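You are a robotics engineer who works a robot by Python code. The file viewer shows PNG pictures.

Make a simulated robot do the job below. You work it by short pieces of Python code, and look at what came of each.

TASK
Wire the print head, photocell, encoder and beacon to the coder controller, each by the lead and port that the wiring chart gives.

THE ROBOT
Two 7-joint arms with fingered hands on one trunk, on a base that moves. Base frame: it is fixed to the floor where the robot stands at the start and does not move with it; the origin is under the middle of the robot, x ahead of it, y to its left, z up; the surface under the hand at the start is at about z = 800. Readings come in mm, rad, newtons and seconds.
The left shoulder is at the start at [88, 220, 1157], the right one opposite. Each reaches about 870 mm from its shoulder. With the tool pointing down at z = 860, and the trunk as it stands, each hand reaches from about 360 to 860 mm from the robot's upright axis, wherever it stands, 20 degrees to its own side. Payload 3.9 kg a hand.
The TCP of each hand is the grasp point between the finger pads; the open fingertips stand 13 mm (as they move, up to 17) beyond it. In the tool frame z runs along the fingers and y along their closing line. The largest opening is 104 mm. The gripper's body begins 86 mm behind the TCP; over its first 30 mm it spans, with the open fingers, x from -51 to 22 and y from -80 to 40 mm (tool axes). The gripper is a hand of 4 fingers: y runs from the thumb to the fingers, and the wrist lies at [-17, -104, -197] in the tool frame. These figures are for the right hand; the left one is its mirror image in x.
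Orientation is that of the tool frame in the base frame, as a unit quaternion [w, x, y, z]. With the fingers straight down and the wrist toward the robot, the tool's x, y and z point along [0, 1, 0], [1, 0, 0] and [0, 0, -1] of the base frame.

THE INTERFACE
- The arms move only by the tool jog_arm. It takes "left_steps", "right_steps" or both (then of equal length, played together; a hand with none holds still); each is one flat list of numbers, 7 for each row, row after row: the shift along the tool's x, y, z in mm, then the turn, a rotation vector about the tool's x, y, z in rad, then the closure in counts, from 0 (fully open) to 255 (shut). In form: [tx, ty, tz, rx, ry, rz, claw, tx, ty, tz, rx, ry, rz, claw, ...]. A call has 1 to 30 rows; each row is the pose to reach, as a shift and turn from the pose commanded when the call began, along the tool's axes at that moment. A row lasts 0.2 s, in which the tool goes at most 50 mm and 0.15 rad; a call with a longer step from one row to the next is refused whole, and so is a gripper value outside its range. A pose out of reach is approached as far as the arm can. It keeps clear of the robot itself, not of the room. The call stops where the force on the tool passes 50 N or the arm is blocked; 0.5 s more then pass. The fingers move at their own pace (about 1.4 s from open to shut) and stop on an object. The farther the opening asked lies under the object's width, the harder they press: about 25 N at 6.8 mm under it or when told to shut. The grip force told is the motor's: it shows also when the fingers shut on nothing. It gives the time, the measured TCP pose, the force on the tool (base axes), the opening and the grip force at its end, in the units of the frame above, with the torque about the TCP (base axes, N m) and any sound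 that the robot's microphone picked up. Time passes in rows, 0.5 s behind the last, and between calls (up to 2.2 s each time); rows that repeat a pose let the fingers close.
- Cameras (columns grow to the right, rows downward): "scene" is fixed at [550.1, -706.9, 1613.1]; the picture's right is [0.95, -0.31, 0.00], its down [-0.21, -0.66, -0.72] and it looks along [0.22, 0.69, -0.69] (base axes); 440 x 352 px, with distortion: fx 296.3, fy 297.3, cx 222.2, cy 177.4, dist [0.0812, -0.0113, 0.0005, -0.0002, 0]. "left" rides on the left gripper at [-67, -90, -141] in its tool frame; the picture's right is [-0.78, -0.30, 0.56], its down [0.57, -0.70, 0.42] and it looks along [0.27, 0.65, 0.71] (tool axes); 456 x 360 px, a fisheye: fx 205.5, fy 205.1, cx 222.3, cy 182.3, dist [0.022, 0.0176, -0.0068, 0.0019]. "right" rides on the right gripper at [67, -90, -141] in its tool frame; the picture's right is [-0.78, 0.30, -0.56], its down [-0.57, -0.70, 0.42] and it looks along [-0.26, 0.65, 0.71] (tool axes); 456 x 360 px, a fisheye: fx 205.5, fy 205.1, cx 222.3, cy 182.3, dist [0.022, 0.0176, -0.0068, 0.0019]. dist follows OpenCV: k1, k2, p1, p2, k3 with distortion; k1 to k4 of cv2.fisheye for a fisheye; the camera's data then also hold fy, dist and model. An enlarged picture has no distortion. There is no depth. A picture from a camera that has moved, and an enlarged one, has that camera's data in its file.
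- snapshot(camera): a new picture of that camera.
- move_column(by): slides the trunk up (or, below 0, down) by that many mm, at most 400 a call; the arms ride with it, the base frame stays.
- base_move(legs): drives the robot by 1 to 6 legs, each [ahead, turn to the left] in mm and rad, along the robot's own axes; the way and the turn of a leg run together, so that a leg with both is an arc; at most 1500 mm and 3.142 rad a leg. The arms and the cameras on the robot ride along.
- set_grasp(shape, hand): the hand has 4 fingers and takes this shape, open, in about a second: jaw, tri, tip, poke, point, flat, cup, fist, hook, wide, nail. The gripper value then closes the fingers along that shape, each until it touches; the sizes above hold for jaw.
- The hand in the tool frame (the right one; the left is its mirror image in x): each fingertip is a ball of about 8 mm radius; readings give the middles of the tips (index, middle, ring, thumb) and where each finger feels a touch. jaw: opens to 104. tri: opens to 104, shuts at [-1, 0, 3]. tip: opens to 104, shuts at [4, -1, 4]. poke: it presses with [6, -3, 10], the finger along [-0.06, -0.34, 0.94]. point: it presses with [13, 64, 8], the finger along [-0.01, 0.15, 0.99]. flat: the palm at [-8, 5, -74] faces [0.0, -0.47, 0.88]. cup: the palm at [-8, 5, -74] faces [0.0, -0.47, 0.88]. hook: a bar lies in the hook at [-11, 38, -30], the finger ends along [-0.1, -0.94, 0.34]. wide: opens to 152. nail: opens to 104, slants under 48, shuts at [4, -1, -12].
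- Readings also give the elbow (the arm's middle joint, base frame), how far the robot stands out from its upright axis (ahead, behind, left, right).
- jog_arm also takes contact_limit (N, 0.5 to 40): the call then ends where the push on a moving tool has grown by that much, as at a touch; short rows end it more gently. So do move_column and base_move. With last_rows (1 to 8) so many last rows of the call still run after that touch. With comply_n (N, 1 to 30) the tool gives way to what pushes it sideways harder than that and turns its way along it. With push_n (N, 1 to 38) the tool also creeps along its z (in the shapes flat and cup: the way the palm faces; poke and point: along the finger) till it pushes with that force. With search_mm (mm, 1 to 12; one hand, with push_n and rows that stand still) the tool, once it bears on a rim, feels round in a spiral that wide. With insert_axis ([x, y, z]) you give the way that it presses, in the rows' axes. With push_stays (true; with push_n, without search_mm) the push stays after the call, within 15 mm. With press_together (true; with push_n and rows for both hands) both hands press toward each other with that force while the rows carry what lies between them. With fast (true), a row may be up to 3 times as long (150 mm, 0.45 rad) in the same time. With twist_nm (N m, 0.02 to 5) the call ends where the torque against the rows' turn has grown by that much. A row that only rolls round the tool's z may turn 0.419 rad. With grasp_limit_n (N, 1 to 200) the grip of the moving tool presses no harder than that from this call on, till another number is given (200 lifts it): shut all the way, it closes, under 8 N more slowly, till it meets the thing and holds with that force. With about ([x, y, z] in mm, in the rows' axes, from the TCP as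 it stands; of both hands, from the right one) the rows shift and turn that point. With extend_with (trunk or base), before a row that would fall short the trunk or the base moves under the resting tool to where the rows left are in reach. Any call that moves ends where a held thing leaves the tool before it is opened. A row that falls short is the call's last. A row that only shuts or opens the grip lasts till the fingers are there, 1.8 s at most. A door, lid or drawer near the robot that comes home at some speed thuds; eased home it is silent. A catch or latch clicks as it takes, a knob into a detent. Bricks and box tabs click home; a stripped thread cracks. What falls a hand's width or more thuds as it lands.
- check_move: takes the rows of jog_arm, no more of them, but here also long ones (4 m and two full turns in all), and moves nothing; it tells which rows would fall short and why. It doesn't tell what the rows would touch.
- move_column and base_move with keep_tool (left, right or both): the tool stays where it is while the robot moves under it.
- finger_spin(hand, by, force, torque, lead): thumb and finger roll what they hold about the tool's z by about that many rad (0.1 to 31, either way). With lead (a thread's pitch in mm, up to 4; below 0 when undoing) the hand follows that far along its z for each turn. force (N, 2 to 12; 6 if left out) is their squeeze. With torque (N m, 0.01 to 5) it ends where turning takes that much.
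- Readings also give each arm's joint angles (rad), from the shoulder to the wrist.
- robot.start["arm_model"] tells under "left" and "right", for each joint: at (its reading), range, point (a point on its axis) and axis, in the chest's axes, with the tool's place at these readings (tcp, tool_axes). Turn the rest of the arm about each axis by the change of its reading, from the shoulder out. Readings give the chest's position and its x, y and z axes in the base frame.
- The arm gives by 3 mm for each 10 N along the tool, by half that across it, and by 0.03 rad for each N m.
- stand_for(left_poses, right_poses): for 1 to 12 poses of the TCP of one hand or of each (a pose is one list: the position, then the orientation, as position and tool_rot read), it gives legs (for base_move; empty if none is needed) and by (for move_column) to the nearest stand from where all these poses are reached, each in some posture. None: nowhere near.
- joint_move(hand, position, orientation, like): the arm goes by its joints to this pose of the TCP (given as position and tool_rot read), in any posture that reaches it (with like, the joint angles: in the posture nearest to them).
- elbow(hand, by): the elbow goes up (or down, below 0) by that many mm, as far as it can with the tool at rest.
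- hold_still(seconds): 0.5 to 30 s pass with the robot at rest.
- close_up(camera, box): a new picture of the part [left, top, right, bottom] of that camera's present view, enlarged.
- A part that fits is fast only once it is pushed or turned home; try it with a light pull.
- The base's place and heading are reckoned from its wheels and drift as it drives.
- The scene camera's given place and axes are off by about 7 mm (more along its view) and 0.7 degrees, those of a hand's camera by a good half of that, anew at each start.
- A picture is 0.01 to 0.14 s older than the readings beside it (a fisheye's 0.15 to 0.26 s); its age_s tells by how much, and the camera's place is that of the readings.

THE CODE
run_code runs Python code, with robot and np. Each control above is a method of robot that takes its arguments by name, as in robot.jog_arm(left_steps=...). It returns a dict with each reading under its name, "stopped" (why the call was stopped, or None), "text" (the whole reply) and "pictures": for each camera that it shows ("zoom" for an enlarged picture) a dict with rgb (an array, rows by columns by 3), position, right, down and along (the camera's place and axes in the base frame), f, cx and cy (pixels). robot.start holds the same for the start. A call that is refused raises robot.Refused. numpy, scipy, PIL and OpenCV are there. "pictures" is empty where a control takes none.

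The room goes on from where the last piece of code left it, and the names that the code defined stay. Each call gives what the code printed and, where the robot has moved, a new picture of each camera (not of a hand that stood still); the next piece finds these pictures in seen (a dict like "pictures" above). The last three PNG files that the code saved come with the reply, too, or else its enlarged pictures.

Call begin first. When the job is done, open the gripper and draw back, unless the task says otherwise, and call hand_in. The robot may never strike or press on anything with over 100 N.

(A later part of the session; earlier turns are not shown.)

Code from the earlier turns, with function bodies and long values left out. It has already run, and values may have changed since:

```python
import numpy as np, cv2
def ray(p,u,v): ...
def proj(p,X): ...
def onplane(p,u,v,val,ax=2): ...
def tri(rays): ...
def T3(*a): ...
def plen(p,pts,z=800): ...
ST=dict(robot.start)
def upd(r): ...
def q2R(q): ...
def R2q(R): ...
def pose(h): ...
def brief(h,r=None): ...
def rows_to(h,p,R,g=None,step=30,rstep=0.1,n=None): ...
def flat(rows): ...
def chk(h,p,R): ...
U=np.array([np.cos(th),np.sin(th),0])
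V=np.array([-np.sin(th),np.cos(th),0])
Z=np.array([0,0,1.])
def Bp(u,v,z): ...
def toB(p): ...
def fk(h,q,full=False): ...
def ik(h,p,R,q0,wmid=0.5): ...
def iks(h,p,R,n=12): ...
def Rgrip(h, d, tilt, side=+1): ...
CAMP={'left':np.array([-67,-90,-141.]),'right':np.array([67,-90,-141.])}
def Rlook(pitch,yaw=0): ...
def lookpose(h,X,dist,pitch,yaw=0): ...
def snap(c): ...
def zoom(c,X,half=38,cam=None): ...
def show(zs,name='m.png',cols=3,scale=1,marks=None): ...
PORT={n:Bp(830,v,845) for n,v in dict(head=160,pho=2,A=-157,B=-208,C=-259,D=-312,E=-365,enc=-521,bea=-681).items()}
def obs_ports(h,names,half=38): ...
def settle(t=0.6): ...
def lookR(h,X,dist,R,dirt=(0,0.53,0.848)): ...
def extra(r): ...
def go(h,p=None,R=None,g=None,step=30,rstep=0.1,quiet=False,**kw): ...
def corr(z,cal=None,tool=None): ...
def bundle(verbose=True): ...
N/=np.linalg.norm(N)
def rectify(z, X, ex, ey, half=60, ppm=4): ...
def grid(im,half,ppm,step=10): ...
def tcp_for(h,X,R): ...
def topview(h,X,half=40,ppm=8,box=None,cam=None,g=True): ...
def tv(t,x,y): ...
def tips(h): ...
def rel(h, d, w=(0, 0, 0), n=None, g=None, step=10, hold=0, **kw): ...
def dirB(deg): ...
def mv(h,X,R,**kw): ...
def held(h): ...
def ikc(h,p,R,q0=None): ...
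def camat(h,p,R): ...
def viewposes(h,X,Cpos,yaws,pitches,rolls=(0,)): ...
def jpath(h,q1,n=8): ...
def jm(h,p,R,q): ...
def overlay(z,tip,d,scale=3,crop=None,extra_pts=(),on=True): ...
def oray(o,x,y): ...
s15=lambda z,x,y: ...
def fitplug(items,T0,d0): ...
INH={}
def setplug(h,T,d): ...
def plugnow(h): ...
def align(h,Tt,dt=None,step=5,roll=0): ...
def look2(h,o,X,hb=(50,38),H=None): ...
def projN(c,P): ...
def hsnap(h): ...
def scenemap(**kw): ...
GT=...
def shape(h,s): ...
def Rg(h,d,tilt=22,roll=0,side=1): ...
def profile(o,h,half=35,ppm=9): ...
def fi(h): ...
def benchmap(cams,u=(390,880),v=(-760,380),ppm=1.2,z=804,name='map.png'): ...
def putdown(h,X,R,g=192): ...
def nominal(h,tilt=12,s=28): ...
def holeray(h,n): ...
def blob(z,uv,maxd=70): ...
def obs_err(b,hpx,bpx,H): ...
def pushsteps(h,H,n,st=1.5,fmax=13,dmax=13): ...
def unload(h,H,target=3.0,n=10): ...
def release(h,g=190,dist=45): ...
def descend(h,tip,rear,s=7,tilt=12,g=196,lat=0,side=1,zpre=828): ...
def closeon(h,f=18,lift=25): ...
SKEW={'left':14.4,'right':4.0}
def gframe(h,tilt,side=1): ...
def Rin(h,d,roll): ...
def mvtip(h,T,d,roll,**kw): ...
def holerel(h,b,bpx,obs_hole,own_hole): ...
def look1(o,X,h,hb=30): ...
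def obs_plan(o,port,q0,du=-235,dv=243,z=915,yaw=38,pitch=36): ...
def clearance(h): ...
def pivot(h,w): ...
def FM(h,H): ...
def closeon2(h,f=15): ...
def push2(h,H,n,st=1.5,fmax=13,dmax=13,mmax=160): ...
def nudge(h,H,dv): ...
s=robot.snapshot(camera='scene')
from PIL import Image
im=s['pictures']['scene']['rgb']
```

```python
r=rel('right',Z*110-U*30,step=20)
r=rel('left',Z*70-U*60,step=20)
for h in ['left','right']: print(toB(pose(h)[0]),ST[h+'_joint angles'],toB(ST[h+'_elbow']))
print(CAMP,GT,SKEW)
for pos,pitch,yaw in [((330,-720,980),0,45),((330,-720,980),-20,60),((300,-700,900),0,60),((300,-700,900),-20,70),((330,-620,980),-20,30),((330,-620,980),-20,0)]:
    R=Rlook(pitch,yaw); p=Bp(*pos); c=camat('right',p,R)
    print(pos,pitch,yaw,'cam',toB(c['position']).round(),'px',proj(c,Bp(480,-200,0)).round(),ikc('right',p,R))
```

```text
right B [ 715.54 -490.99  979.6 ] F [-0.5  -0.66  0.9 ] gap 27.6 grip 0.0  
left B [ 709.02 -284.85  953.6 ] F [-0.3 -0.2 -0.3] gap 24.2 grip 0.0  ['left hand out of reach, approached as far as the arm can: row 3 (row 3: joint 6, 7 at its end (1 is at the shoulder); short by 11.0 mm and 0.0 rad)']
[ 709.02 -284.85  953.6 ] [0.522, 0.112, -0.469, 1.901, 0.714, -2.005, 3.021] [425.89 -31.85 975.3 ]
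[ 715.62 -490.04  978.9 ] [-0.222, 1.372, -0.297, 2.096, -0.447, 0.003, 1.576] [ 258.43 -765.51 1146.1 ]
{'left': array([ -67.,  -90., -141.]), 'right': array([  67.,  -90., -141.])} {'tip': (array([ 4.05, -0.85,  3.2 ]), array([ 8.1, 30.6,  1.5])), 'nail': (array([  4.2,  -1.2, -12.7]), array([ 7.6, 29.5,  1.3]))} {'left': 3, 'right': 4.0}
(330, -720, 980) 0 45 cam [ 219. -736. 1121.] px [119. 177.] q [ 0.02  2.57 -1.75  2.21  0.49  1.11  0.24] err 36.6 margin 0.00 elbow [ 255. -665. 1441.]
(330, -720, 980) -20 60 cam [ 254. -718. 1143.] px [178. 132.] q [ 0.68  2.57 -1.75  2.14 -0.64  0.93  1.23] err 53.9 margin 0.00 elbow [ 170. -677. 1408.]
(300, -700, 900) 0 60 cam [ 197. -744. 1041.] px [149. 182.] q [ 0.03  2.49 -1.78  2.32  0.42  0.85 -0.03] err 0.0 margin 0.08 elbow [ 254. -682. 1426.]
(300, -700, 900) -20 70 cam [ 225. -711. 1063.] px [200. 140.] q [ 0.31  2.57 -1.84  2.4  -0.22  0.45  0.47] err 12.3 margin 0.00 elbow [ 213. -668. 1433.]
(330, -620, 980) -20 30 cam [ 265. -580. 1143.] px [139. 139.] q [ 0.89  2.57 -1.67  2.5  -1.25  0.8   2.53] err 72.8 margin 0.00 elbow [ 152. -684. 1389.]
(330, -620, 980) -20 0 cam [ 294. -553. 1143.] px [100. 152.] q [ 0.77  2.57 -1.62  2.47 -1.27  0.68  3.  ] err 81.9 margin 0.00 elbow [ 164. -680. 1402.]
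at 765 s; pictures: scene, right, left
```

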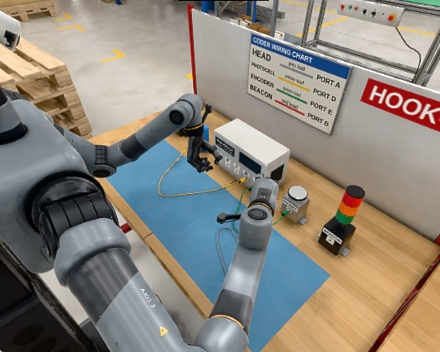

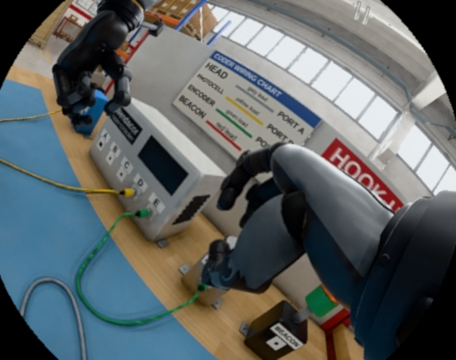

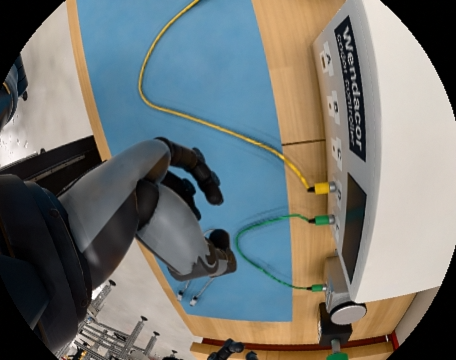

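```python
for pos,pitch,yaw in [((600,-150,980),10,0),((460,50,950),0,0),((430,50,900),0,-30),((430,80,900),0,-50),((400,100,900),0,-60),((400,100,900),-15,-60)]:
    R=Rlook(pitch,yaw); p=Bp(*pos); c=camat('left',p,R)
    print(pos,pitch,yaw,'cam',toB(c['position']).round(),'px',proj(c,Bp(480,-200,0)).round(),ikc('left',p,R))
R=Rlook(10,0); print(chk('left',Bp(600,-150,980),R))
```

```text
(600, -150, 980) 10 0 cam [ 487. -217. 1103.] px [367. 318.] q [-0.19  0.01 -0.7   2.49 -0.52 -1.58  0.37] err 0.0 margin 0.03 elbow [217. -54. 926.]
(460, 50, 950) 0 0 cam [ 370.  -17. 1091.] px [371. 241.] q [ 0.03 -0.4   0.39  2.51 -0.2  -2.01 -0.61] err 77.1 margin 0.00 elbow [ 288. -139.  945.]
(430, 50, 900) 0 -30 cam [ 319.   37. 1041.] px [345. 221.] q [-0.32 -0.21  0.65  2.51  0.8  -2.01 -0.92] err 55.2 margin 0.00 elbow [187. -83. 935.]
(430, 80, 900) 0 -50 cam [ 321.  106. 1041.] px [329. 215.] q [-1.15  1.01  0.65  2.51  1.71 -0.96 -0.89] err 16.2 margin 0.00 elbow [  48.  180. 1185.]
(400, 100, 900) 0 -60 cam [ 297.  144. 1041.] px [314. 213.] q [ 1.87  0.51  2.48  2.2  -1.57 -1.49  3.  ] err 5.3 margin 0.00 elbow [ 543.   18. 1320.]
(400, 100, 900) -15 -60 cam [ 317.  110. 1059.] px [288. 175.] q [-1.15  1.15  0.67  2.51  1.61 -1.14 -0.86] err 26.8 margin 0.00 elbow [  75.  202. 1205.]
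every row is in reach
left fingertips at the last pose, as now bent (base frame): [[629.0, 98.0, 995.0], [595.0, 105.0, 1024.0], [583.0, 121.0, 1032.0], [590.0, 89.0, 989.0]]
at 765 s; pictures: scene
```

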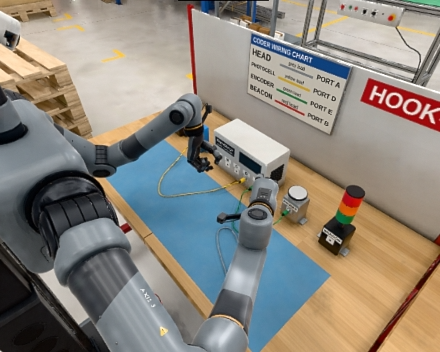

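```python
r=go('left',Bp(680,-100,980),Rlook(15,0),step=25,rstep=0.08)
r=upd(robot.elbow(hand='right',by=-170)); print(toB(ST['right_elbow']),ST['right_joint angles'])
c=hsnap('scene')
z=robot.close_up(camera='scene',box=[90,220,250,352])['pictures']['zoom']
show([{'rgb':z['rgb']}],scale=2)
```

```text
left B [ 679.17 -100.15  980.6 ] err 1.0 0.003 F [ 0.37  0.6  -0.1 ] gap 24.2 grip 0.0 q [ 0.62  1.35 -1.08  2.49  0.17 -1.23  1.53] elb [ 368.  227. 1165.]  
[ 234.97 -657.54  979.7 ] [-0.201, 0.616, 0.188, 1.986, -1.752, 0.764, 2.398]
at 774 s; pictures: scene, left, m.png
```

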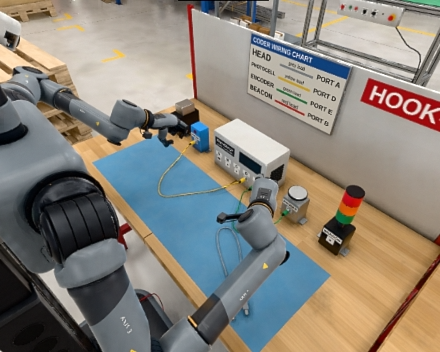

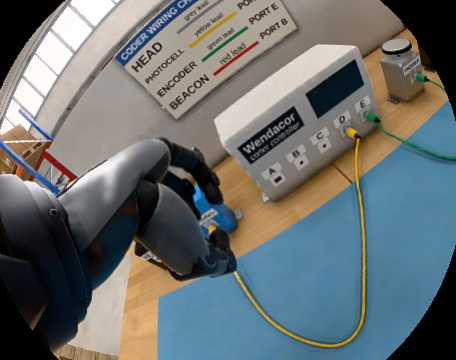

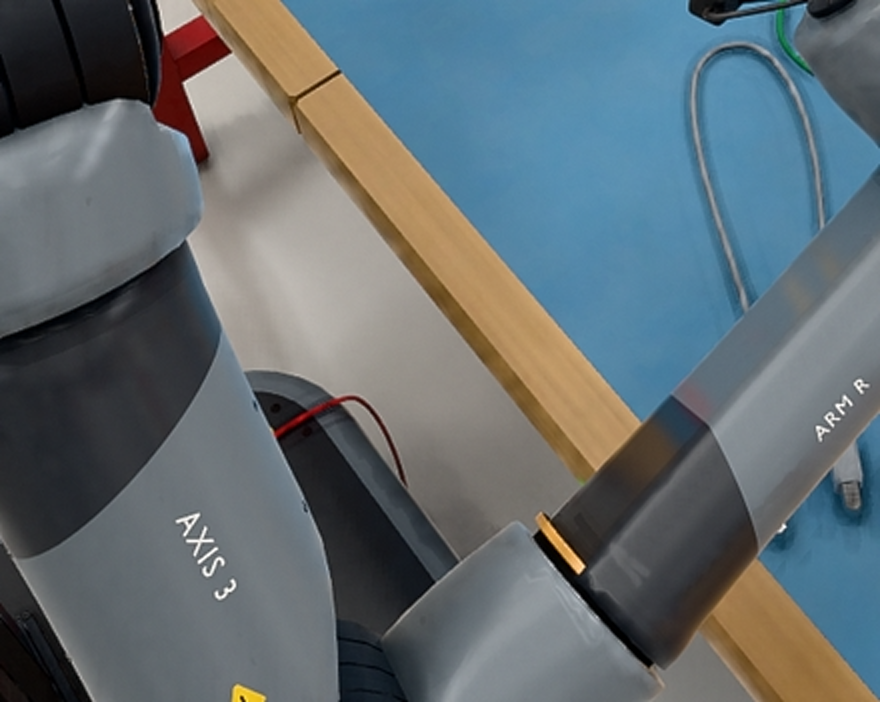

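```python
R=Rlook(34,20)
for pos in [(760,-400,1030),(780,-350,1050),(740,-330,1050)]:
    print(pos,ikc('right',Bp(*pos),R))
r=go('right',Bp(760,-380,1060),R,step=25)
r=upd(robot.elbow(hand='right',by=-80)); print(toB(ST['right_elbow']),ST['right_joint angles'])
z=robot.close_up(camera='scene',box=[60,220,220,352])['pictures']['zoom']
show([{'rgb':z['rgb']}],scale=2)
```

```text
(760, -400, 1030) q [ 0.05  0.04  0.19  2.17 -2.59  1.08  2.71] err 0.0 margin 0.28 elbow [ 306. -500.  927.]
(780, -350, 1050) q [ 0.16 -0.01  0.09  2.14 -2.76  1.11  2.82] err 0.0 margin 0.10 elbow [ 340. -480.  933.]
(740, -330, 1050) q [ 0.05 -0.05  0.01  2.27 -2.83  1.13  2.85] err 0.0 margin 0.03 elbow [ 306. -468.  927.]
right B [ 760.75 -379.15 1060.6 ] err 1.3 0.007 F [0.17 0.14 0.8 ] gap 27.6 grip 0.1 q [ 0.14  0.21  0.11  2.2  -2.63  1.12  2.96] elb [ 334. -542.  938.]  
[ 329.03 -509.41  931.  ] [0.131, 0.082, 0.147, 2.204, -2.655, 1.15, 2.847]
at 776 s; pictures: scene, right, m.png
```

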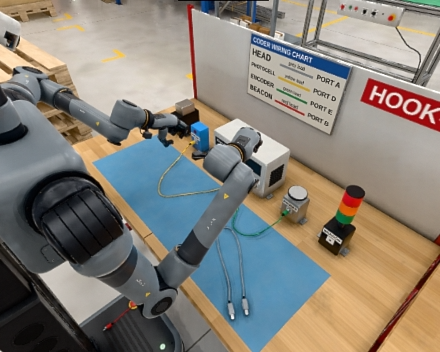

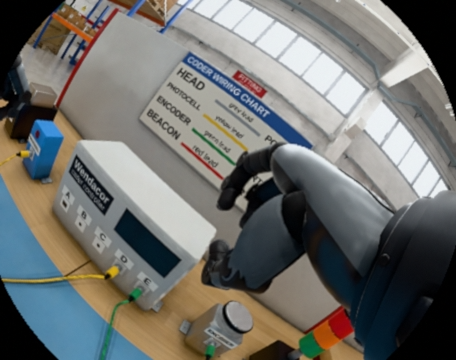

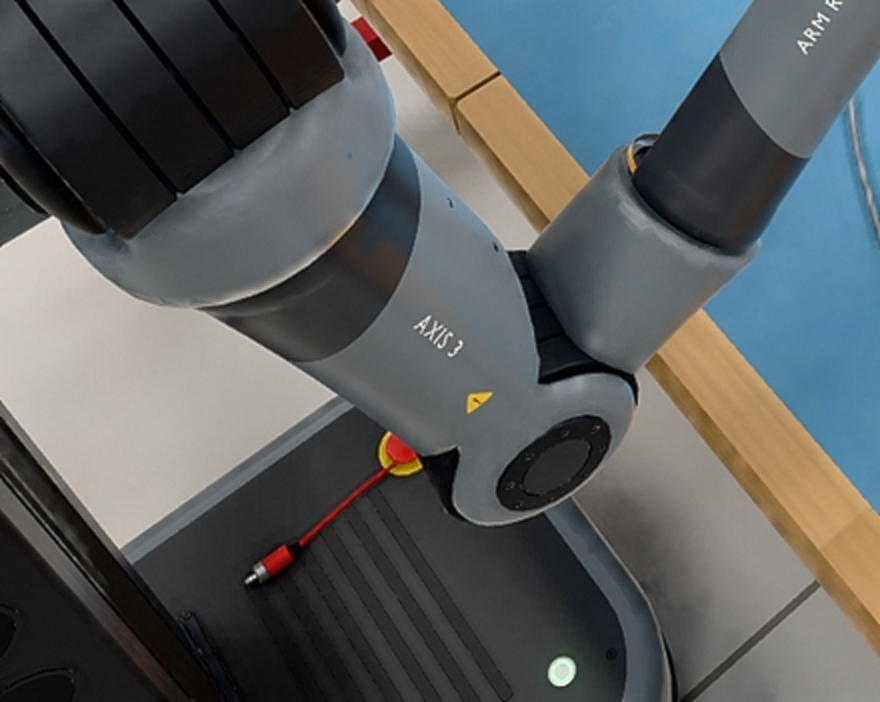

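```python
c=hsnap('scene')
zs=[zoom('scene',Bp(490,-640,805),37,c), zoom('left',PORT['A'],38)]
show(zs,scale=1.6,cols=2)
zz=zs[0]
print(c['position'],toB(c['position']))
print(toB(onplane(z,275/2*1,570/2*1,240)), z['rgb'].shape)
```

```text
[ 550.1 -706.9 1613.1] [ 227.14 -866.44 1613.1 ]
[ 188.85 -166.49  240.  ] (351, 440, 3)
at 776 s; pictures: m.png
```

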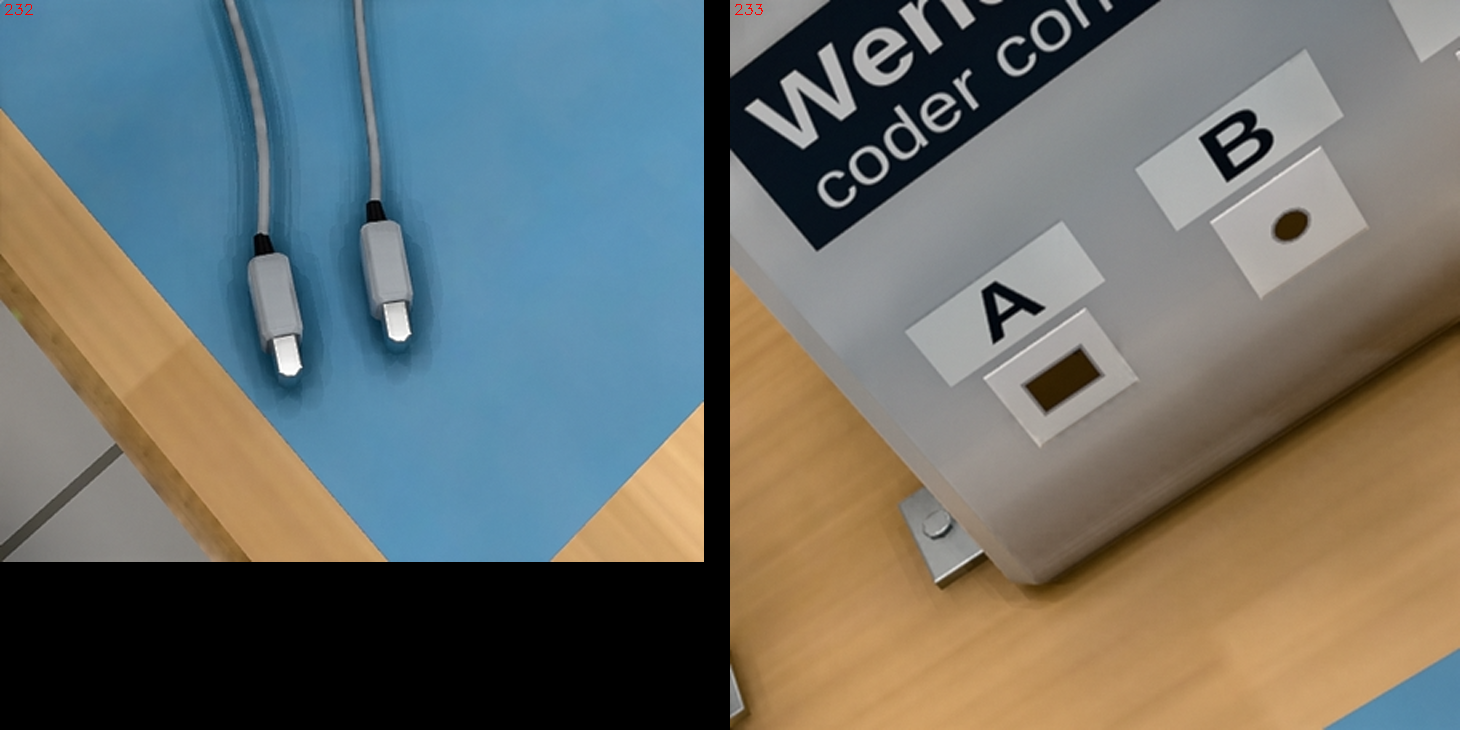

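```python
for pos,pitch,yaw in [((775,-85,895),50,0),((775,-85,895),45,-10),((775,-85,895),45,10),((775,-105,895),45,-20)]:
    R=Rlook(pitch,yaw); p=Bp(*pos); c=camat('left',p,R)
    print(pos,pitch,yaw,'cam',toB(c['position']).round(),'px',proj(c,PORT['A']).round(),ikc('left',p,R))
for pos,pitch,yaw in [((775,235,895),45,0),((775,235,895),45,20),((760,200,895),45,30)]:
    R=Rlook(pitch,yaw); p=Bp(*pos); c=camat('left',p,R)
    print(pos,pitch,yaw,'cam',toB(c['position']).round(),'px',proj(c,PORT['head']).round(),ikc('left',p,R))
```

```text
(775, -85, 895) 50 0 cam [ 609. -152.  917.] px [308. 204.] q [ 0.36  0.99 -1.11  1.8  -1.02 -0.95  2.09] err 0.0 margin 0.71 elbow [ 353.  184. 1053.]
(775, -85, 895) 45 -10 cam [ 603. -123.  931.] px [295. 202.] q [ 0.33  1.08 -1.02  1.82 -1.03 -0.67  2.12] err 0.0 margin 0.70 elbow [ 342.  201. 1072.]
(775, -85, 895) 45 10 cam [ 626. -179.  931.] px [314. 198.] q [ 0.55  0.97 -1.31  1.86 -0.72 -1.24  1.99] err 0.0 margin 0.65 elbow [ 394.  174. 1069.]
(775, -105, 895) 45 -20 cam [ 599. -112.  931.] px [273. 216.] q [ 0.22  1.01 -0.81  1.75 -1.3  -0.36  2.26] err 0.0 margin 0.74 elbow [ 325.  192. 1051.]
(775, 235, 895) 45 0 cam [612. 168. 931.] px [309. 199.] q [ 0.04  1.42 -0.62  1.45 -1.56 -0.45  3.  ] err 20.3 margin 0.00 elbow [ 277.  245. 1153.]
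(775, 235, 895) 45 20 cam [644. 116. 931.] px [328. 198.] q [-0.08  1.19 -0.45  1.55 -1.02 -0.58  2.32] err 0.0 margin 0.68 elbow [ 256.  225. 1092.]
(760, 200, 895) 45 30 cam [652.  60. 931.] px [309. 204.] q [ 0.15  1.33 -0.88  1.75 -0.69 -1.03  2.24] err 0.0 margin 0.76 elbow [ 294.  236. 1127.]
at 776 s; pictures: none, as the robot has not moved
```

```python
r=go('left',Bp(775,-85,900),Rlook(50,0),step=20,rstep=0.08); settle()
zA=zoom('left',PORT['A'],30)
r=go('left',Bp(740,-60,950),Rlook(45,10),step=25)
r=go('left',Bp(740,230,950),Rlook(45,15),step=30)
r=go('left',Bp(760,235,900),Rlook(48,15),step=15); settle()
zH=zoom('left',PORT['head'],30)
def crop(z,X,half=60,scale=5):
    u,v=proj(corr(z),X); im=z['rgb']; x0=int(np.clip(u-half,0,im.shape[1]-2*half)); y0=int(np.clip(v-half,0,im.shape[0]-2*half))
    return {'rgb':cv2.resize(np.ascontiguousarray(im[y0:y0+2*half,x0:x0+2*half]),None,fx=scale,fy=scale,interpolation=cv2.INTER_CUBIC),'id':z['id'],'z':z,'off':(x0*scale,y0*scale),'scale':scale}
a=[{'rgb':grid(rectify(z,X,-V,Z,20,16),20,16,5),'id':z['id']} for z,X in[(zA,PORT['A']),(zH,PORT['head'])]]
show(a,cols=2)
```

```text
left B [775.68 -85.16 899.5 ] err 0.9 0.011 F [ 0.62 -0.59  0.7 ] gap 24.2 grip 0.2 q [ 0.44  1.03 -1.19  1.82 -0.98 -0.99  2.11] elb [ 368.  191. 1071.]  
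left B [739.6  -59.68 949.7 ] err 0.6 0.003 F [-0.14 -0.59  0.3 ] gap 24.2 grip 0.1 q [ 0.39  1.12 -1.12  2.11 -0.71 -1.23  1.87] elb [ 349.  206. 1088.]  
left B [740.07 230.82 947.8 ] err 2.3 0.005 F [ 0.35 -0.7  -0.3 ] gap 24.2 grip 0.0 q [ 0.13  1.72 -0.93  1.78 -0.97 -0.76  2.74] elb [ 278.  247. 1239.]  
left B [760.14 234.73 901.2 ] err 1.2 0.002 F [ 0.33  1.27 -0.1 ] gap 24.2 grip 0.0 q [ 0.2   1.51 -0.98  1.58 -1.11 -0.78  2.77] elb [ 290.  248. 1176.]
at 786 s; pictures: scene, left, m.png
```

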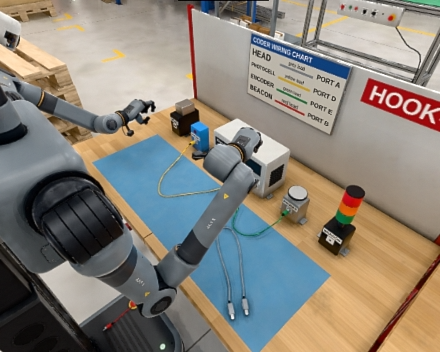

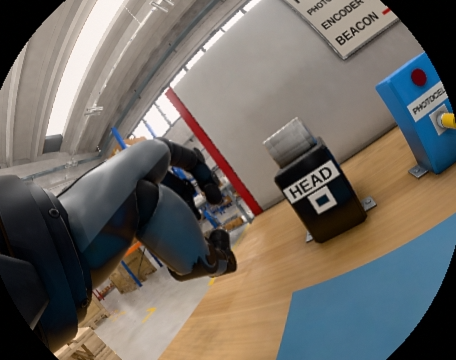

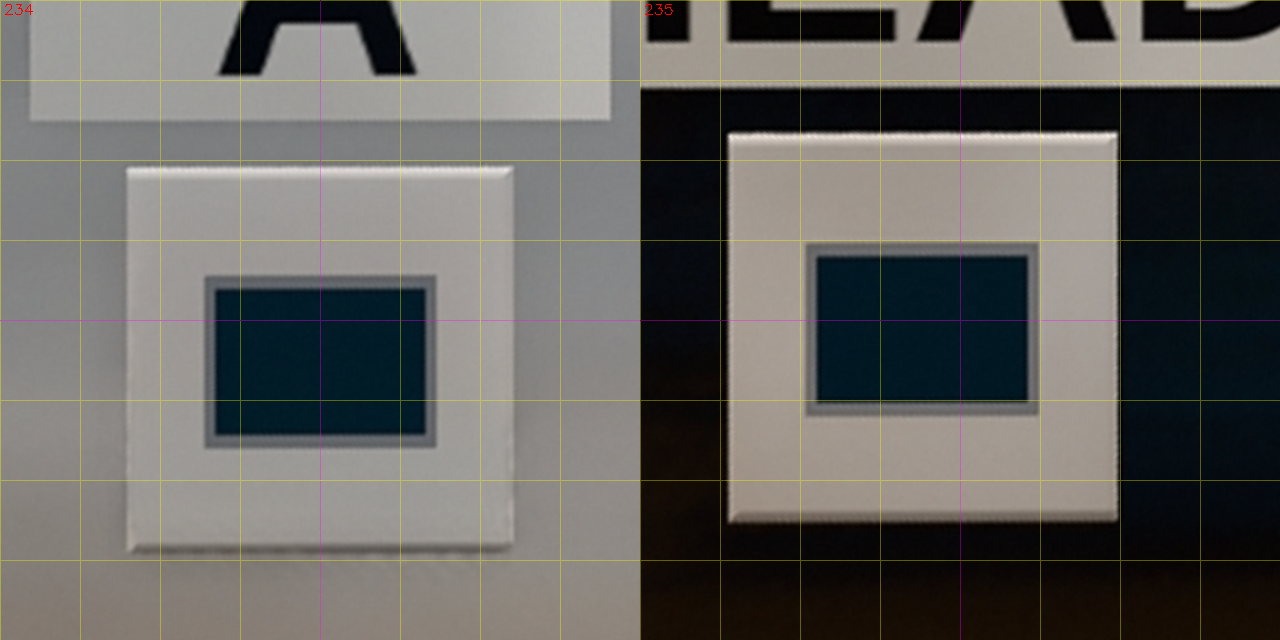

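```python
np.set_printoptions(precision=2,suppress=True)
for h,n in [('left','A'),('left','head'),('right','A'),('right','head')]:
    R=Rg(h,N,12,0); p=tcp_for(h,PORT[n]-N*25,R); print(h,n,'tcp',toB(p),'cam',toB(p+R@CAMP[h]).round()); iks(h,p,R,16)
for side in (1,-1):
    R=Rg('right',dirB(-118),12,0,side); p=tcp_for('right',Bp(500,-625,808),R); print('pick side',side); iks('right',p,R,16)
```

```text
left A tcp [ 808.76 -153.99  836.79] cam [ 851. -246.  986.]
   [ 0.69 -0.14 -0.46  0.97 -0.42 -1.86  2.23] margin 0.14 elbow [ 451.04 -111.23 1007.3 ]
   [ 1.11  0.36 -1.38  1.24  0.79 -1.85  2.8 ] margin 0.16 elbow [ 532.78  -10.7  1103.19]
   [ 0.64 -0.23 -0.04  1.22  2.3   1.83 -1.35] margin 0.18 elbow [ 439.66 -121.57 1001.6 ]
   [ 1.51  0.32 -1.87  0.88 -1.78  1.51 -0.52] margin 0.49 elbow [ 562.08  -52.54 1202.61]
left head tcp [807.24 161.77 834.95] cam [850.  70. 984.]
   [ 0.49  0.12  0.11  1.2  -0.59 -1.51  1.66] margin 0.50 elbow [420.95 -11.17 975.3 ]
   [ 0.85  1.02 -1.24  1.46  0.68 -1.51  2.47] margin 0.50 elbow [ 446.8   169.98 1130.04]
   [ 0.48  0.05  0.47  1.45  2.42  1.49 -1.88] margin 0.44 elbow [417.   -22.29 971.75]
   [ 1.3   1.04 -1.74  1.16 -2.05  1.25 -0.83] margin 0.76 elbow [ 493.34  146.06 1216.62]
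   [ 0.63 -0.15  0.57  1.15 -1.01 -1.31  1.49] margin 0.25 elbow [441.99 -83.76 992.69]
   [ 0.88  1.01 -1.01  1.21 -2.48  1.48 -1.01] margin 0.38 elbow [ 456.5   165.79 1140.41]
   [ 1.51 -0.3   2.28  1.18 -2.33 -0.61  1.56] margin 0.10 elbow [ 525.64 -165.83 1156.93]
   [ 0.47  0.51 -0.37  1.3  -0.07 -1.64  1.96] margin 0.37 elbow [412.38  82.28 999.88]
right A tcp [ 808.76 -156.89  836.79] cam [852. -66. 986.]
right head tcp [807.23 158.87 834.95] cam [850. 250. 985.]
pick side 1
   [ 1.61 -0.21  2.45  1.95  1.26  1.38 -0.69] margin 0.12 elbow [ 541.95 -357.76 1186.07]
   [ 0.78  1.45 -1.5   1.6  -1.2   1.41  0.8 ] margin 0.60 elbow [ 385.04 -750.77 1198.36]
   [ 1.44 -0.32  2.32  1.58 -1.75 -1.54  2.77] margin 0.08 elbow [ 522.85 -345.92 1138.89]
   [ 0.71  1.48 -1.3   1.97  1.9  -1.42 -1.98] margin 0.55 elbow [ 375.5  -754.69 1201.59]
   [ 0.35  1.39 -0.86  1.96  1.77 -1.58 -1.94] margin 0.42 elbow [ 344.09 -758.44 1158.13]
   [ 0.42  1.38 -1.01  1.58 -1.37  1.57  0.85] margin 0.44 elbow [ 354.88 -755.03 1156.59]
pick side -1
   [-0.21  1.61 -0.99  2.4  -0.17 -1.28  2.03] margin 0.11 elbow [ 258.31 -774.67 1201.88]
   [-0.77  0.35 -0.21  2.31 -0.47 -1.13  0.85] margin 0.20 elbow [  68.24 -563.07 1005.92]
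at 786 s; pictures: none, as the robot has not moved
```

```python
r=go('left',Bp(700,200,980),Rlook(25,10),step=25)
R=Rg('left',dirB(-118),12,0); p=tcp_for('left',Bp(510,-630,808),R); print('left direct'); iks('left',p,R,16)
R=Rg('right',dirB(-118),12,0); p=tcp_for('right',Bp(520,-620,940),R)
q,e,m=ik('right',p,R,np.array([0.78,1.45,-1.5,1.6,-1.2,1.41,0.8])); print(q,e,m); jpath('right',q)
```

```text
left B [699.61 199.1  981.  ] err 1.4 0.007 F [0.01 0.54 0.2 ] gap 24.2 grip 0.0 q [ 0.17  2.08 -0.92  2.03 -0.68 -0.4   2.67] elb [ 266.  227. 1338.]  
left direct
   [ 1.28 -0.35 -1.87  1.2   0.48 -1.    1.98] margin 0.05 elbow [ 477.44 -206.97 1104.89]
   [ 1.4  -0.39 -1.63  0.97 -2.46  0.93 -1.5 ] margin 0.01 elbow [ 476.92 -226.86 1135.44]
   [ 0.82 -0.36 -1.61  1.12  0.12 -1.1   1.6 ] margin 0.04 elbow [ 423.15 -186.27 1023.76]
[ 1.06  1.66 -1.53  1.78 -1.07  1.61  0.87] 0.0006428674255780979 0.3921301899023011
  tcp [ 761. -381. 1061.] cam [ 594. -370. 1127.] wrist [ 582. -464. 1165.] elb [ 330. -507.  933.]
  tcp [ 722. -290. 1053.] cam [ 559. -340. 1112.] wrist [ 584. -410. 1181.] elb [ 372. -560.  955.]
  tcp [ 672. -257. 1005.] cam [ 539. -350. 1084.] wrist [ 584. -375. 1172.] elb [ 407. -609.  993.]
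  tcp [ 630. -285.  945.] cam [ 541. -389. 1062.] wrist [ 589. -367. 1149.] elb [ 431. -652. 1042.]
  tcp [ 600. -357.  900.] cam [ 558. -447. 1051.] wrist [ 605. -390. 1121.] elb [ 440. -690. 1100.]
  tcp [ 577. -451.  884.] cam [ 580. -519. 1051.] wrist [ 626. -444. 1102.] elb [ 433. -720. 1160.]
  tcp [ 550. -543.  896.] cam [ 591. -604. 1061.] wrist [ 643. -526. 1098.] elb [ 407. -743. 1218.]
  tcp [ 519. -618.  927.] cam [ 579. -699. 1076.] wrist [ 642. -628. 1113.] elb [ 363. -757. 1266.]
at 787 s; pictures: scene, left
```

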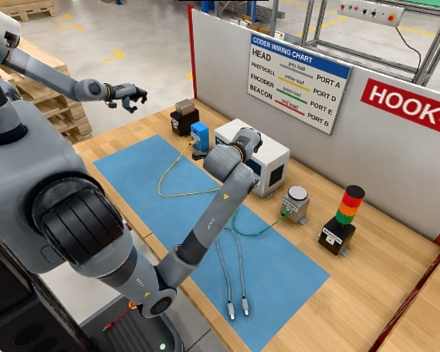

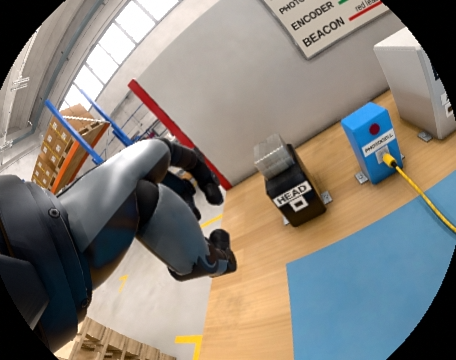

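```python
R=Rg('right',dirB(-118),12,0); p=tcp_for('right',Bp(530,-620,985),R)
q,e,m=ik('right',p,R,q); print(q,e,m)
r=jm('right',p,R,q)
r=mv('right',Bp(530,-610,890),R,step=20,g=170); settle()
t=topview('right',Bp(495,-630,806),50,8); show([t])
```

```text
[ 1.18  1.7  -1.56  1.79 -1.03  1.7   0.89] 0.0008055312738046818 0.30250493846239834
right B [ 530.38 -618.12  971.1 ] q [ 1.09  1.7  -1.45  1.8  -1.04  1.72  0.9 ]  
right B [ 527.14 -608.68  878.  ] err 2.8 0.002 F [ 0.38 -0.38  0.  ] gap 34.3 grip 0.1 q [ 1.02  1.54 -1.57  1.7  -1.1   1.54  0.87] elb [ 388. -749. 1240.]
at 793 s; pictures: scene, right, m.png
```

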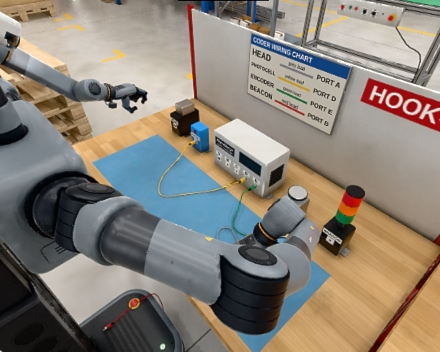

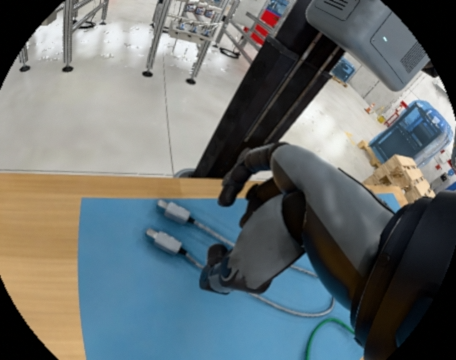

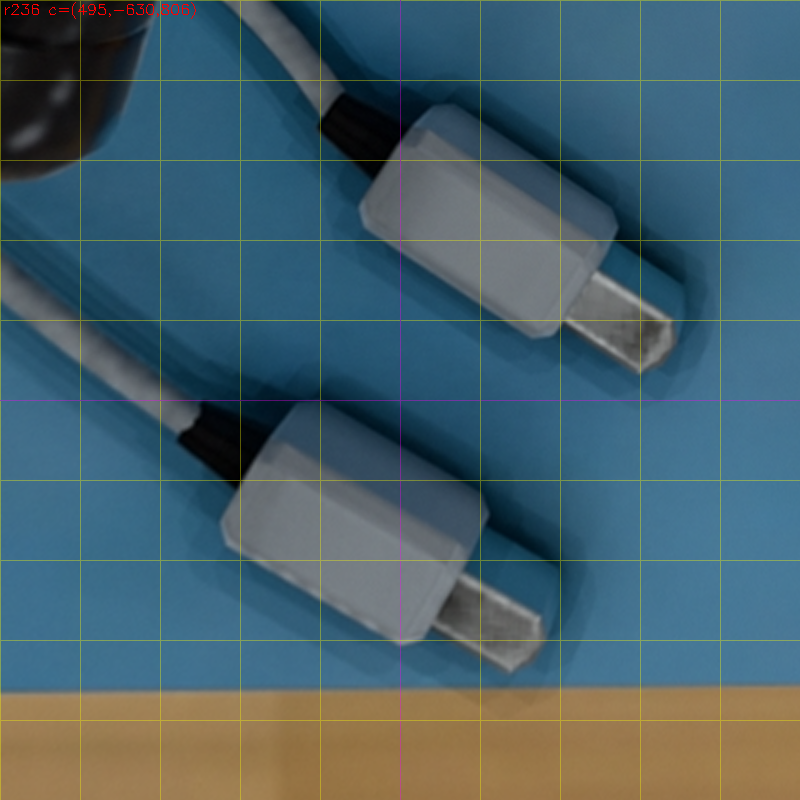

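```python
X=Bp(510,-645,809)
t=topview('right',X,30,12); t2=topview('scene',X,30,12)
show([t,t2],cols=2)
```

```text
at 793 s; pictures: m.png
```

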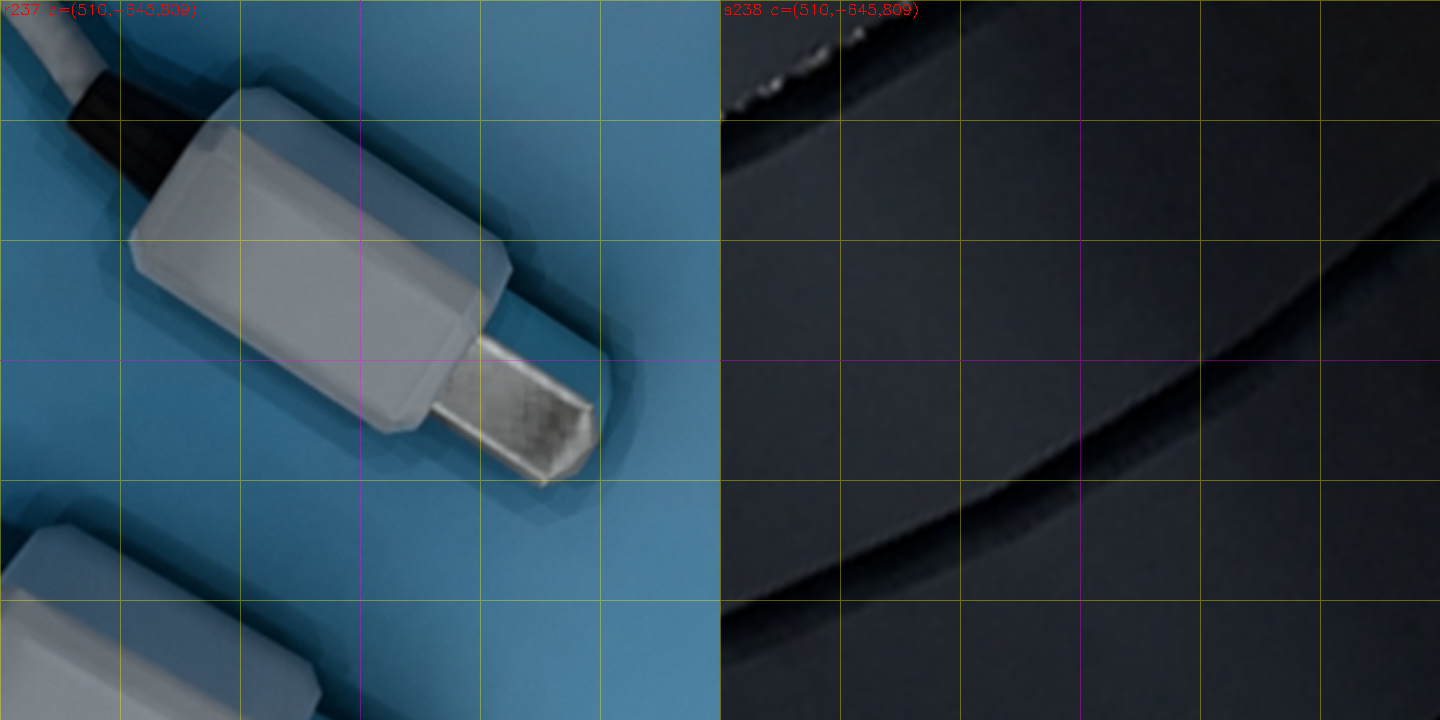

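```python
rear=tv(t,183,160); tip=tv(t,595,425)
z=descend('right',tip,rear,s=11,tilt=12,g=196,zpre=835)
show([z],scale=2)
```

```text
len 40.8 yaw -123 [ 520.72 -639.5   809.  ]
right B [ 520.76 -638.04  820.3 ] err 1.6 0.006 F [-0.49 -0.12 -0.1 ] gap 24.7 grip 0.0 q [ 0.92  1.49 -1.61  1.56 -1.09  1.44  0.79] elb [ 389. -750. 1218.]  
right B [ 519.64 -636.59  805.4 ] F [-0.54  0.77  1.5 ] gap 24.0 grip 0.0 stopped in row 4 (right hand): the force on the tool changed by as much as was asked; the commanded pose now lies on the row's line, as far along as the tool got ["stopped in row 4 (right hand): the force on the tool changed by as much as was asked; the commanded pose now lies on the row's line, as far along as the tool got"]
[-0.24 -0.2   2.46] [array([ 500.86, -630.57,  818.94]), array([ 538.92, -647.45,  817.4 ])] [ -0.63   0.73 -16.33]
at 798 s; pictures: scene, right, m.png
```

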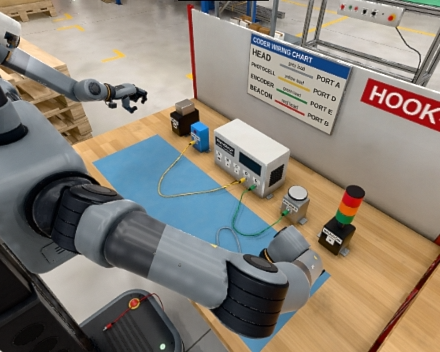

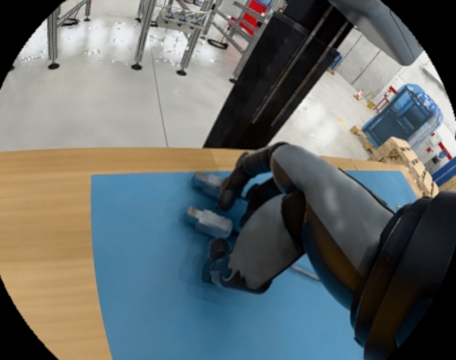

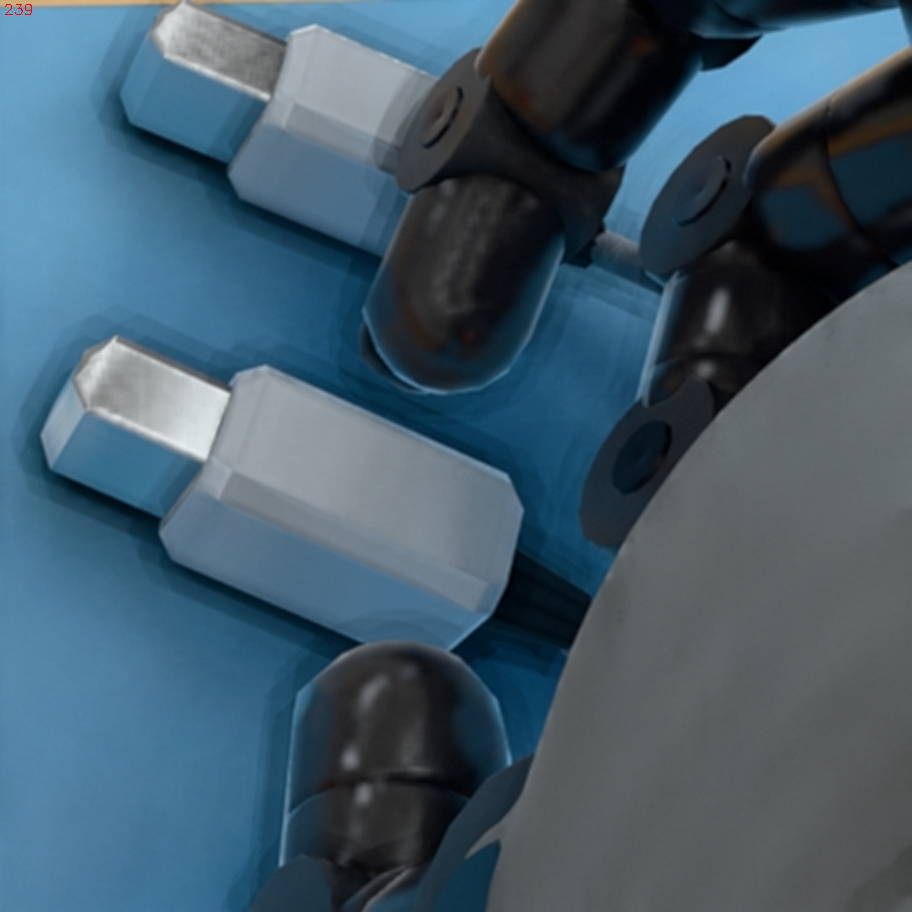

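```python
r=upd(robot.hold_still(seconds=0.6)); print(r['text'])
p,R=pose('right'); print([toB(p+R@np.array(f)) for f in r['right_fingertips']])
c=hsnap('left'); print(proj(c,held('right')))
```

```text
time_s: 798.2
left_position: [564.1, 457.8, 979.6]
left_tool_rot: [0.101, 0.462, 0.86, 0.193]
left_contact_force: [-0.4, -0.2, 0.4]
left_mean force: [0.1, 0.28, 0.06]
left_wrist_torque: [-0.01, 0.01, 0.01]
left_finger_gap: 24.2
left_grip_force: 0.1
left_shape: nail
left_fingertips: [[-9.8, 19.1, -11.6], [10.9, -3.7, -46.5], [30.1, -6.9, -53.5], [-0.4, -20.8, -13.2]]
left_joint angles: [0.182, 2.079, -0.93, 2.028, -0.677, -0.401, 2.67]
left_elbow: [151.5, 311.3, 1337.8]
right_position: [728.6, -380.5, 805.4]
right_tool_rot: [-0.092, -0.616, 0.781, -0.056]
right_contact_force: [1.3, 0.5, 1.6]
right_mean force: [-0.23, 0.11, 2.06]
right_wrist_torque: [-0.01, 0.09, -0.02]
right_finger_gap: 24.0
right_grip_force: 0.0
right_shape: nail
right_fingertips: [[9.0, 19.1, -11.4], [-11.1, -2.7, -45.5], [-29.9, -7.8, -54.3], [-0.2, -21.5, -12.9]]
right_touch: [[9.2, 34.6, -8.2], -, -, -]
right_joint angles: [0.897, 1.457, -1.609, 1.529, -1.094, 1.419, 0.782]
right_elbow: [657.1, -533.2, 1208.4]
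trunk travel left (down, up): [-666.0, 274.0]
robot x, y, heading: [275.9, -164.6, 0.424]
stands out: [566.0, 244.0, 565.0, 555.0]
chest position: [274.8, -168.1, 1213.2]
chest axes: [[0.9111, 0.4121, 0.0], [-0.4121, 0.9111, -0.0002], [-0.0001, 0.0001, 1.0]]
[array([ 500.96, -630.61,  818.94]), array([ 535.12, -622.61,  847.42]), array([ 551.43, -609.53,  851.89]), array([ 539.01, -647.48,  817.4 ])]
[732.16  67.01]
at 798 s; pictures: scene
```

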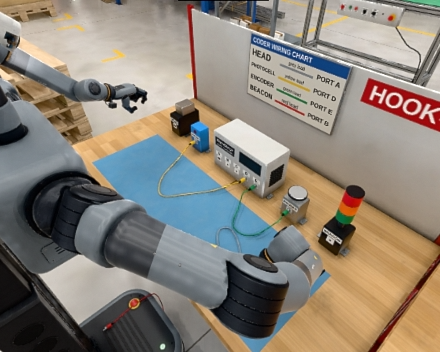

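```python
d=(tip-rear)/np.linalg.norm(tip-rear); side=np.cross(Z,d); print(toB(side))
r=rel('right',Z*1.8,n=2,hold=1)
r=rel('right',side*14,step=1.5,contact_limit=4); z1=zoom('right',held('right'),45)
r=rel('right',side*10,step=1.5,contact_limit=4); settle(); z2=zoom('right',held('right'),45)
show([z1,z2],scale=1.5)
```

```text
[ 0.84 -0.54  0.  ]
right B [ 521.22 -635.96  808.7 ] F [ 0.51  0.43 -0.2 ] gap 24.8 grip 0.0  
right B [ 532.02 -644.5   808.1 ] F [0.3 0.2 0.5] gap 24.1 grip 0.1  
right B [ 540.64 -648.52  808.1 ] F [-0.39  0.6   0.3 ] gap 24.1 grip 0.0
at 804 s; pictures: scene, right, m.png
```

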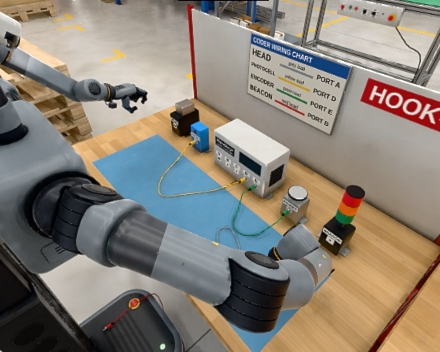

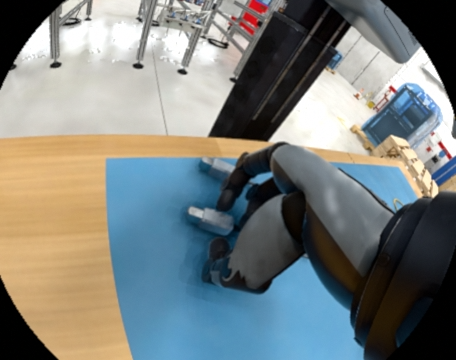

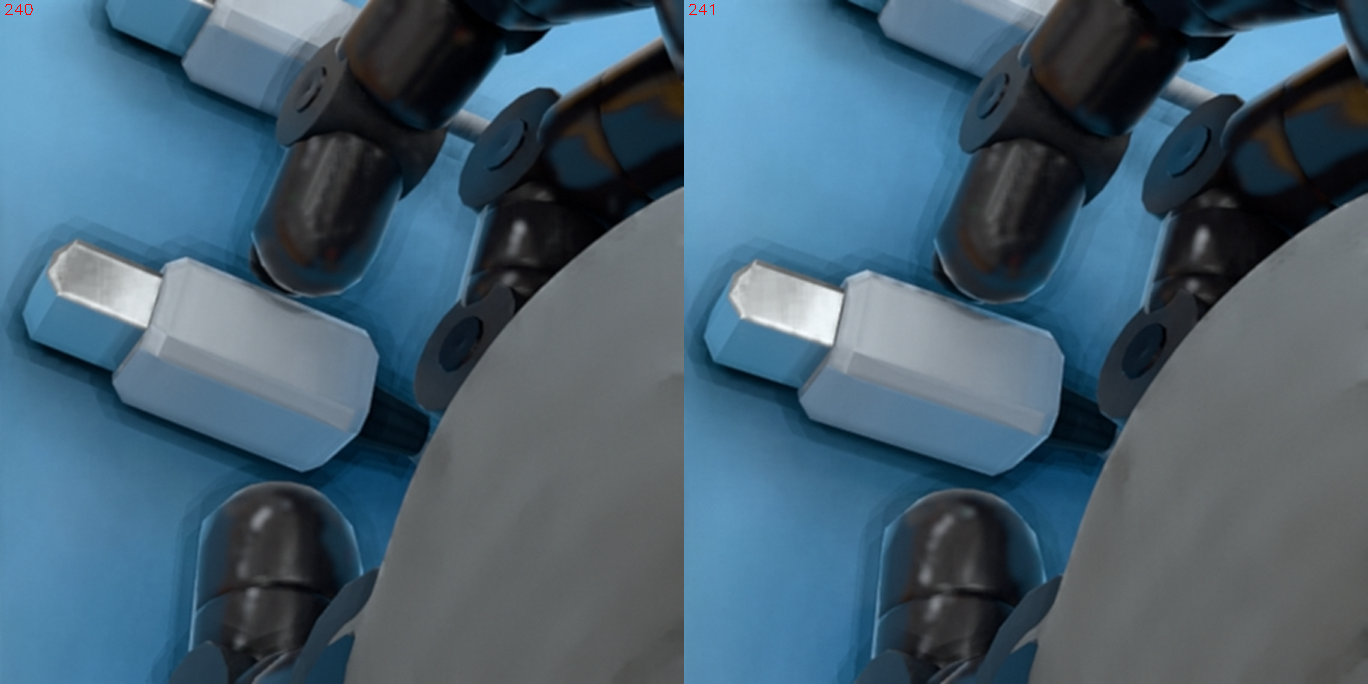

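```python
r=rel('right',-side*4,step=2)
r=rel('right',-Z*16,step=1,contact_limit=2.5); settle(); print(toB(ST['right_mean force']),[toB(x) for x in tips('right')]); fi('right')
if tips('right')[0][2]<812:
    zs=closeon2('right',12); show(zs,scale=1.5)
```

```text
right B [ 537.84 -648.19  808.4 ] F [ 0.33  0.51 -1.6 ] gap 24.1 grip 0.0  
right B [ 537.62 -647.45  794.3 ] F [-0.09  0.04  1.  ] gap 24.1 grip 0.1 stopped in row 15 (right hand): the force on the tool changed by as much as was asked; the commanded pose now lies on the row's line, as far along as the tool got ["stopped in row 15 (right hand): the force on the tool changed by as much as was asked; the commanded pose now lies on the row's line, as far along as the tool got"]
[ 0.08 -0.4   1.76] [array([ 517.99, -639.99,  809.48]), array([ 554.35, -657.21,  808.55])]
   tips [9.0, 19.1, -11.4] [1.0, -20.3, -13.1] touch [None, None, None, [-4.4, -18.2, -5.4]]
right B [ 537.71 -646.72  795.2 ] F [ 1.42 -0.5   1.1 ] gap 24.3 grip 0.0  
[-0.01 -0.56  1.05]
right B [ 537.54 -646.87  795.3 ] F [-0.58 -0.08  0.6 ] gap 8.5 grip 5.1  
   tips [7.9, 8.6, -12.0] [-0.2, -16.9, -14.1] touch [[6.5, 4.3, -10.8], None, None, [2.6, -10.2, -12.2]]
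right B [ 537.75 -647.39  799.6 ] F [ 0.81 -0.89  0.  ] gap 7.9 grip 4.9  
right B [ 536.57 -646.34  815.8 ] F [-0.13 -0.05 -0.7 ] gap 7.9 grip 5.3  
right B [ 536.44 -646.4   815.6 ] F [-0.22 -0.01 -0.8 ] gap 7.2 grip 10.3  
right B [ 536.44 -646.4   815.6 ] F [-1.    0.21 -0.4 ] gap 7.1 grip 12.0  
   tips [8.2, 9.4, -10.5] [-0.1, -15.1, -13.2] touch [[5.3, 4.4, -8.1], None, None, [2.6, -9.9, -9.5]]
at 818 s; pictures: scene, right, m.png
```

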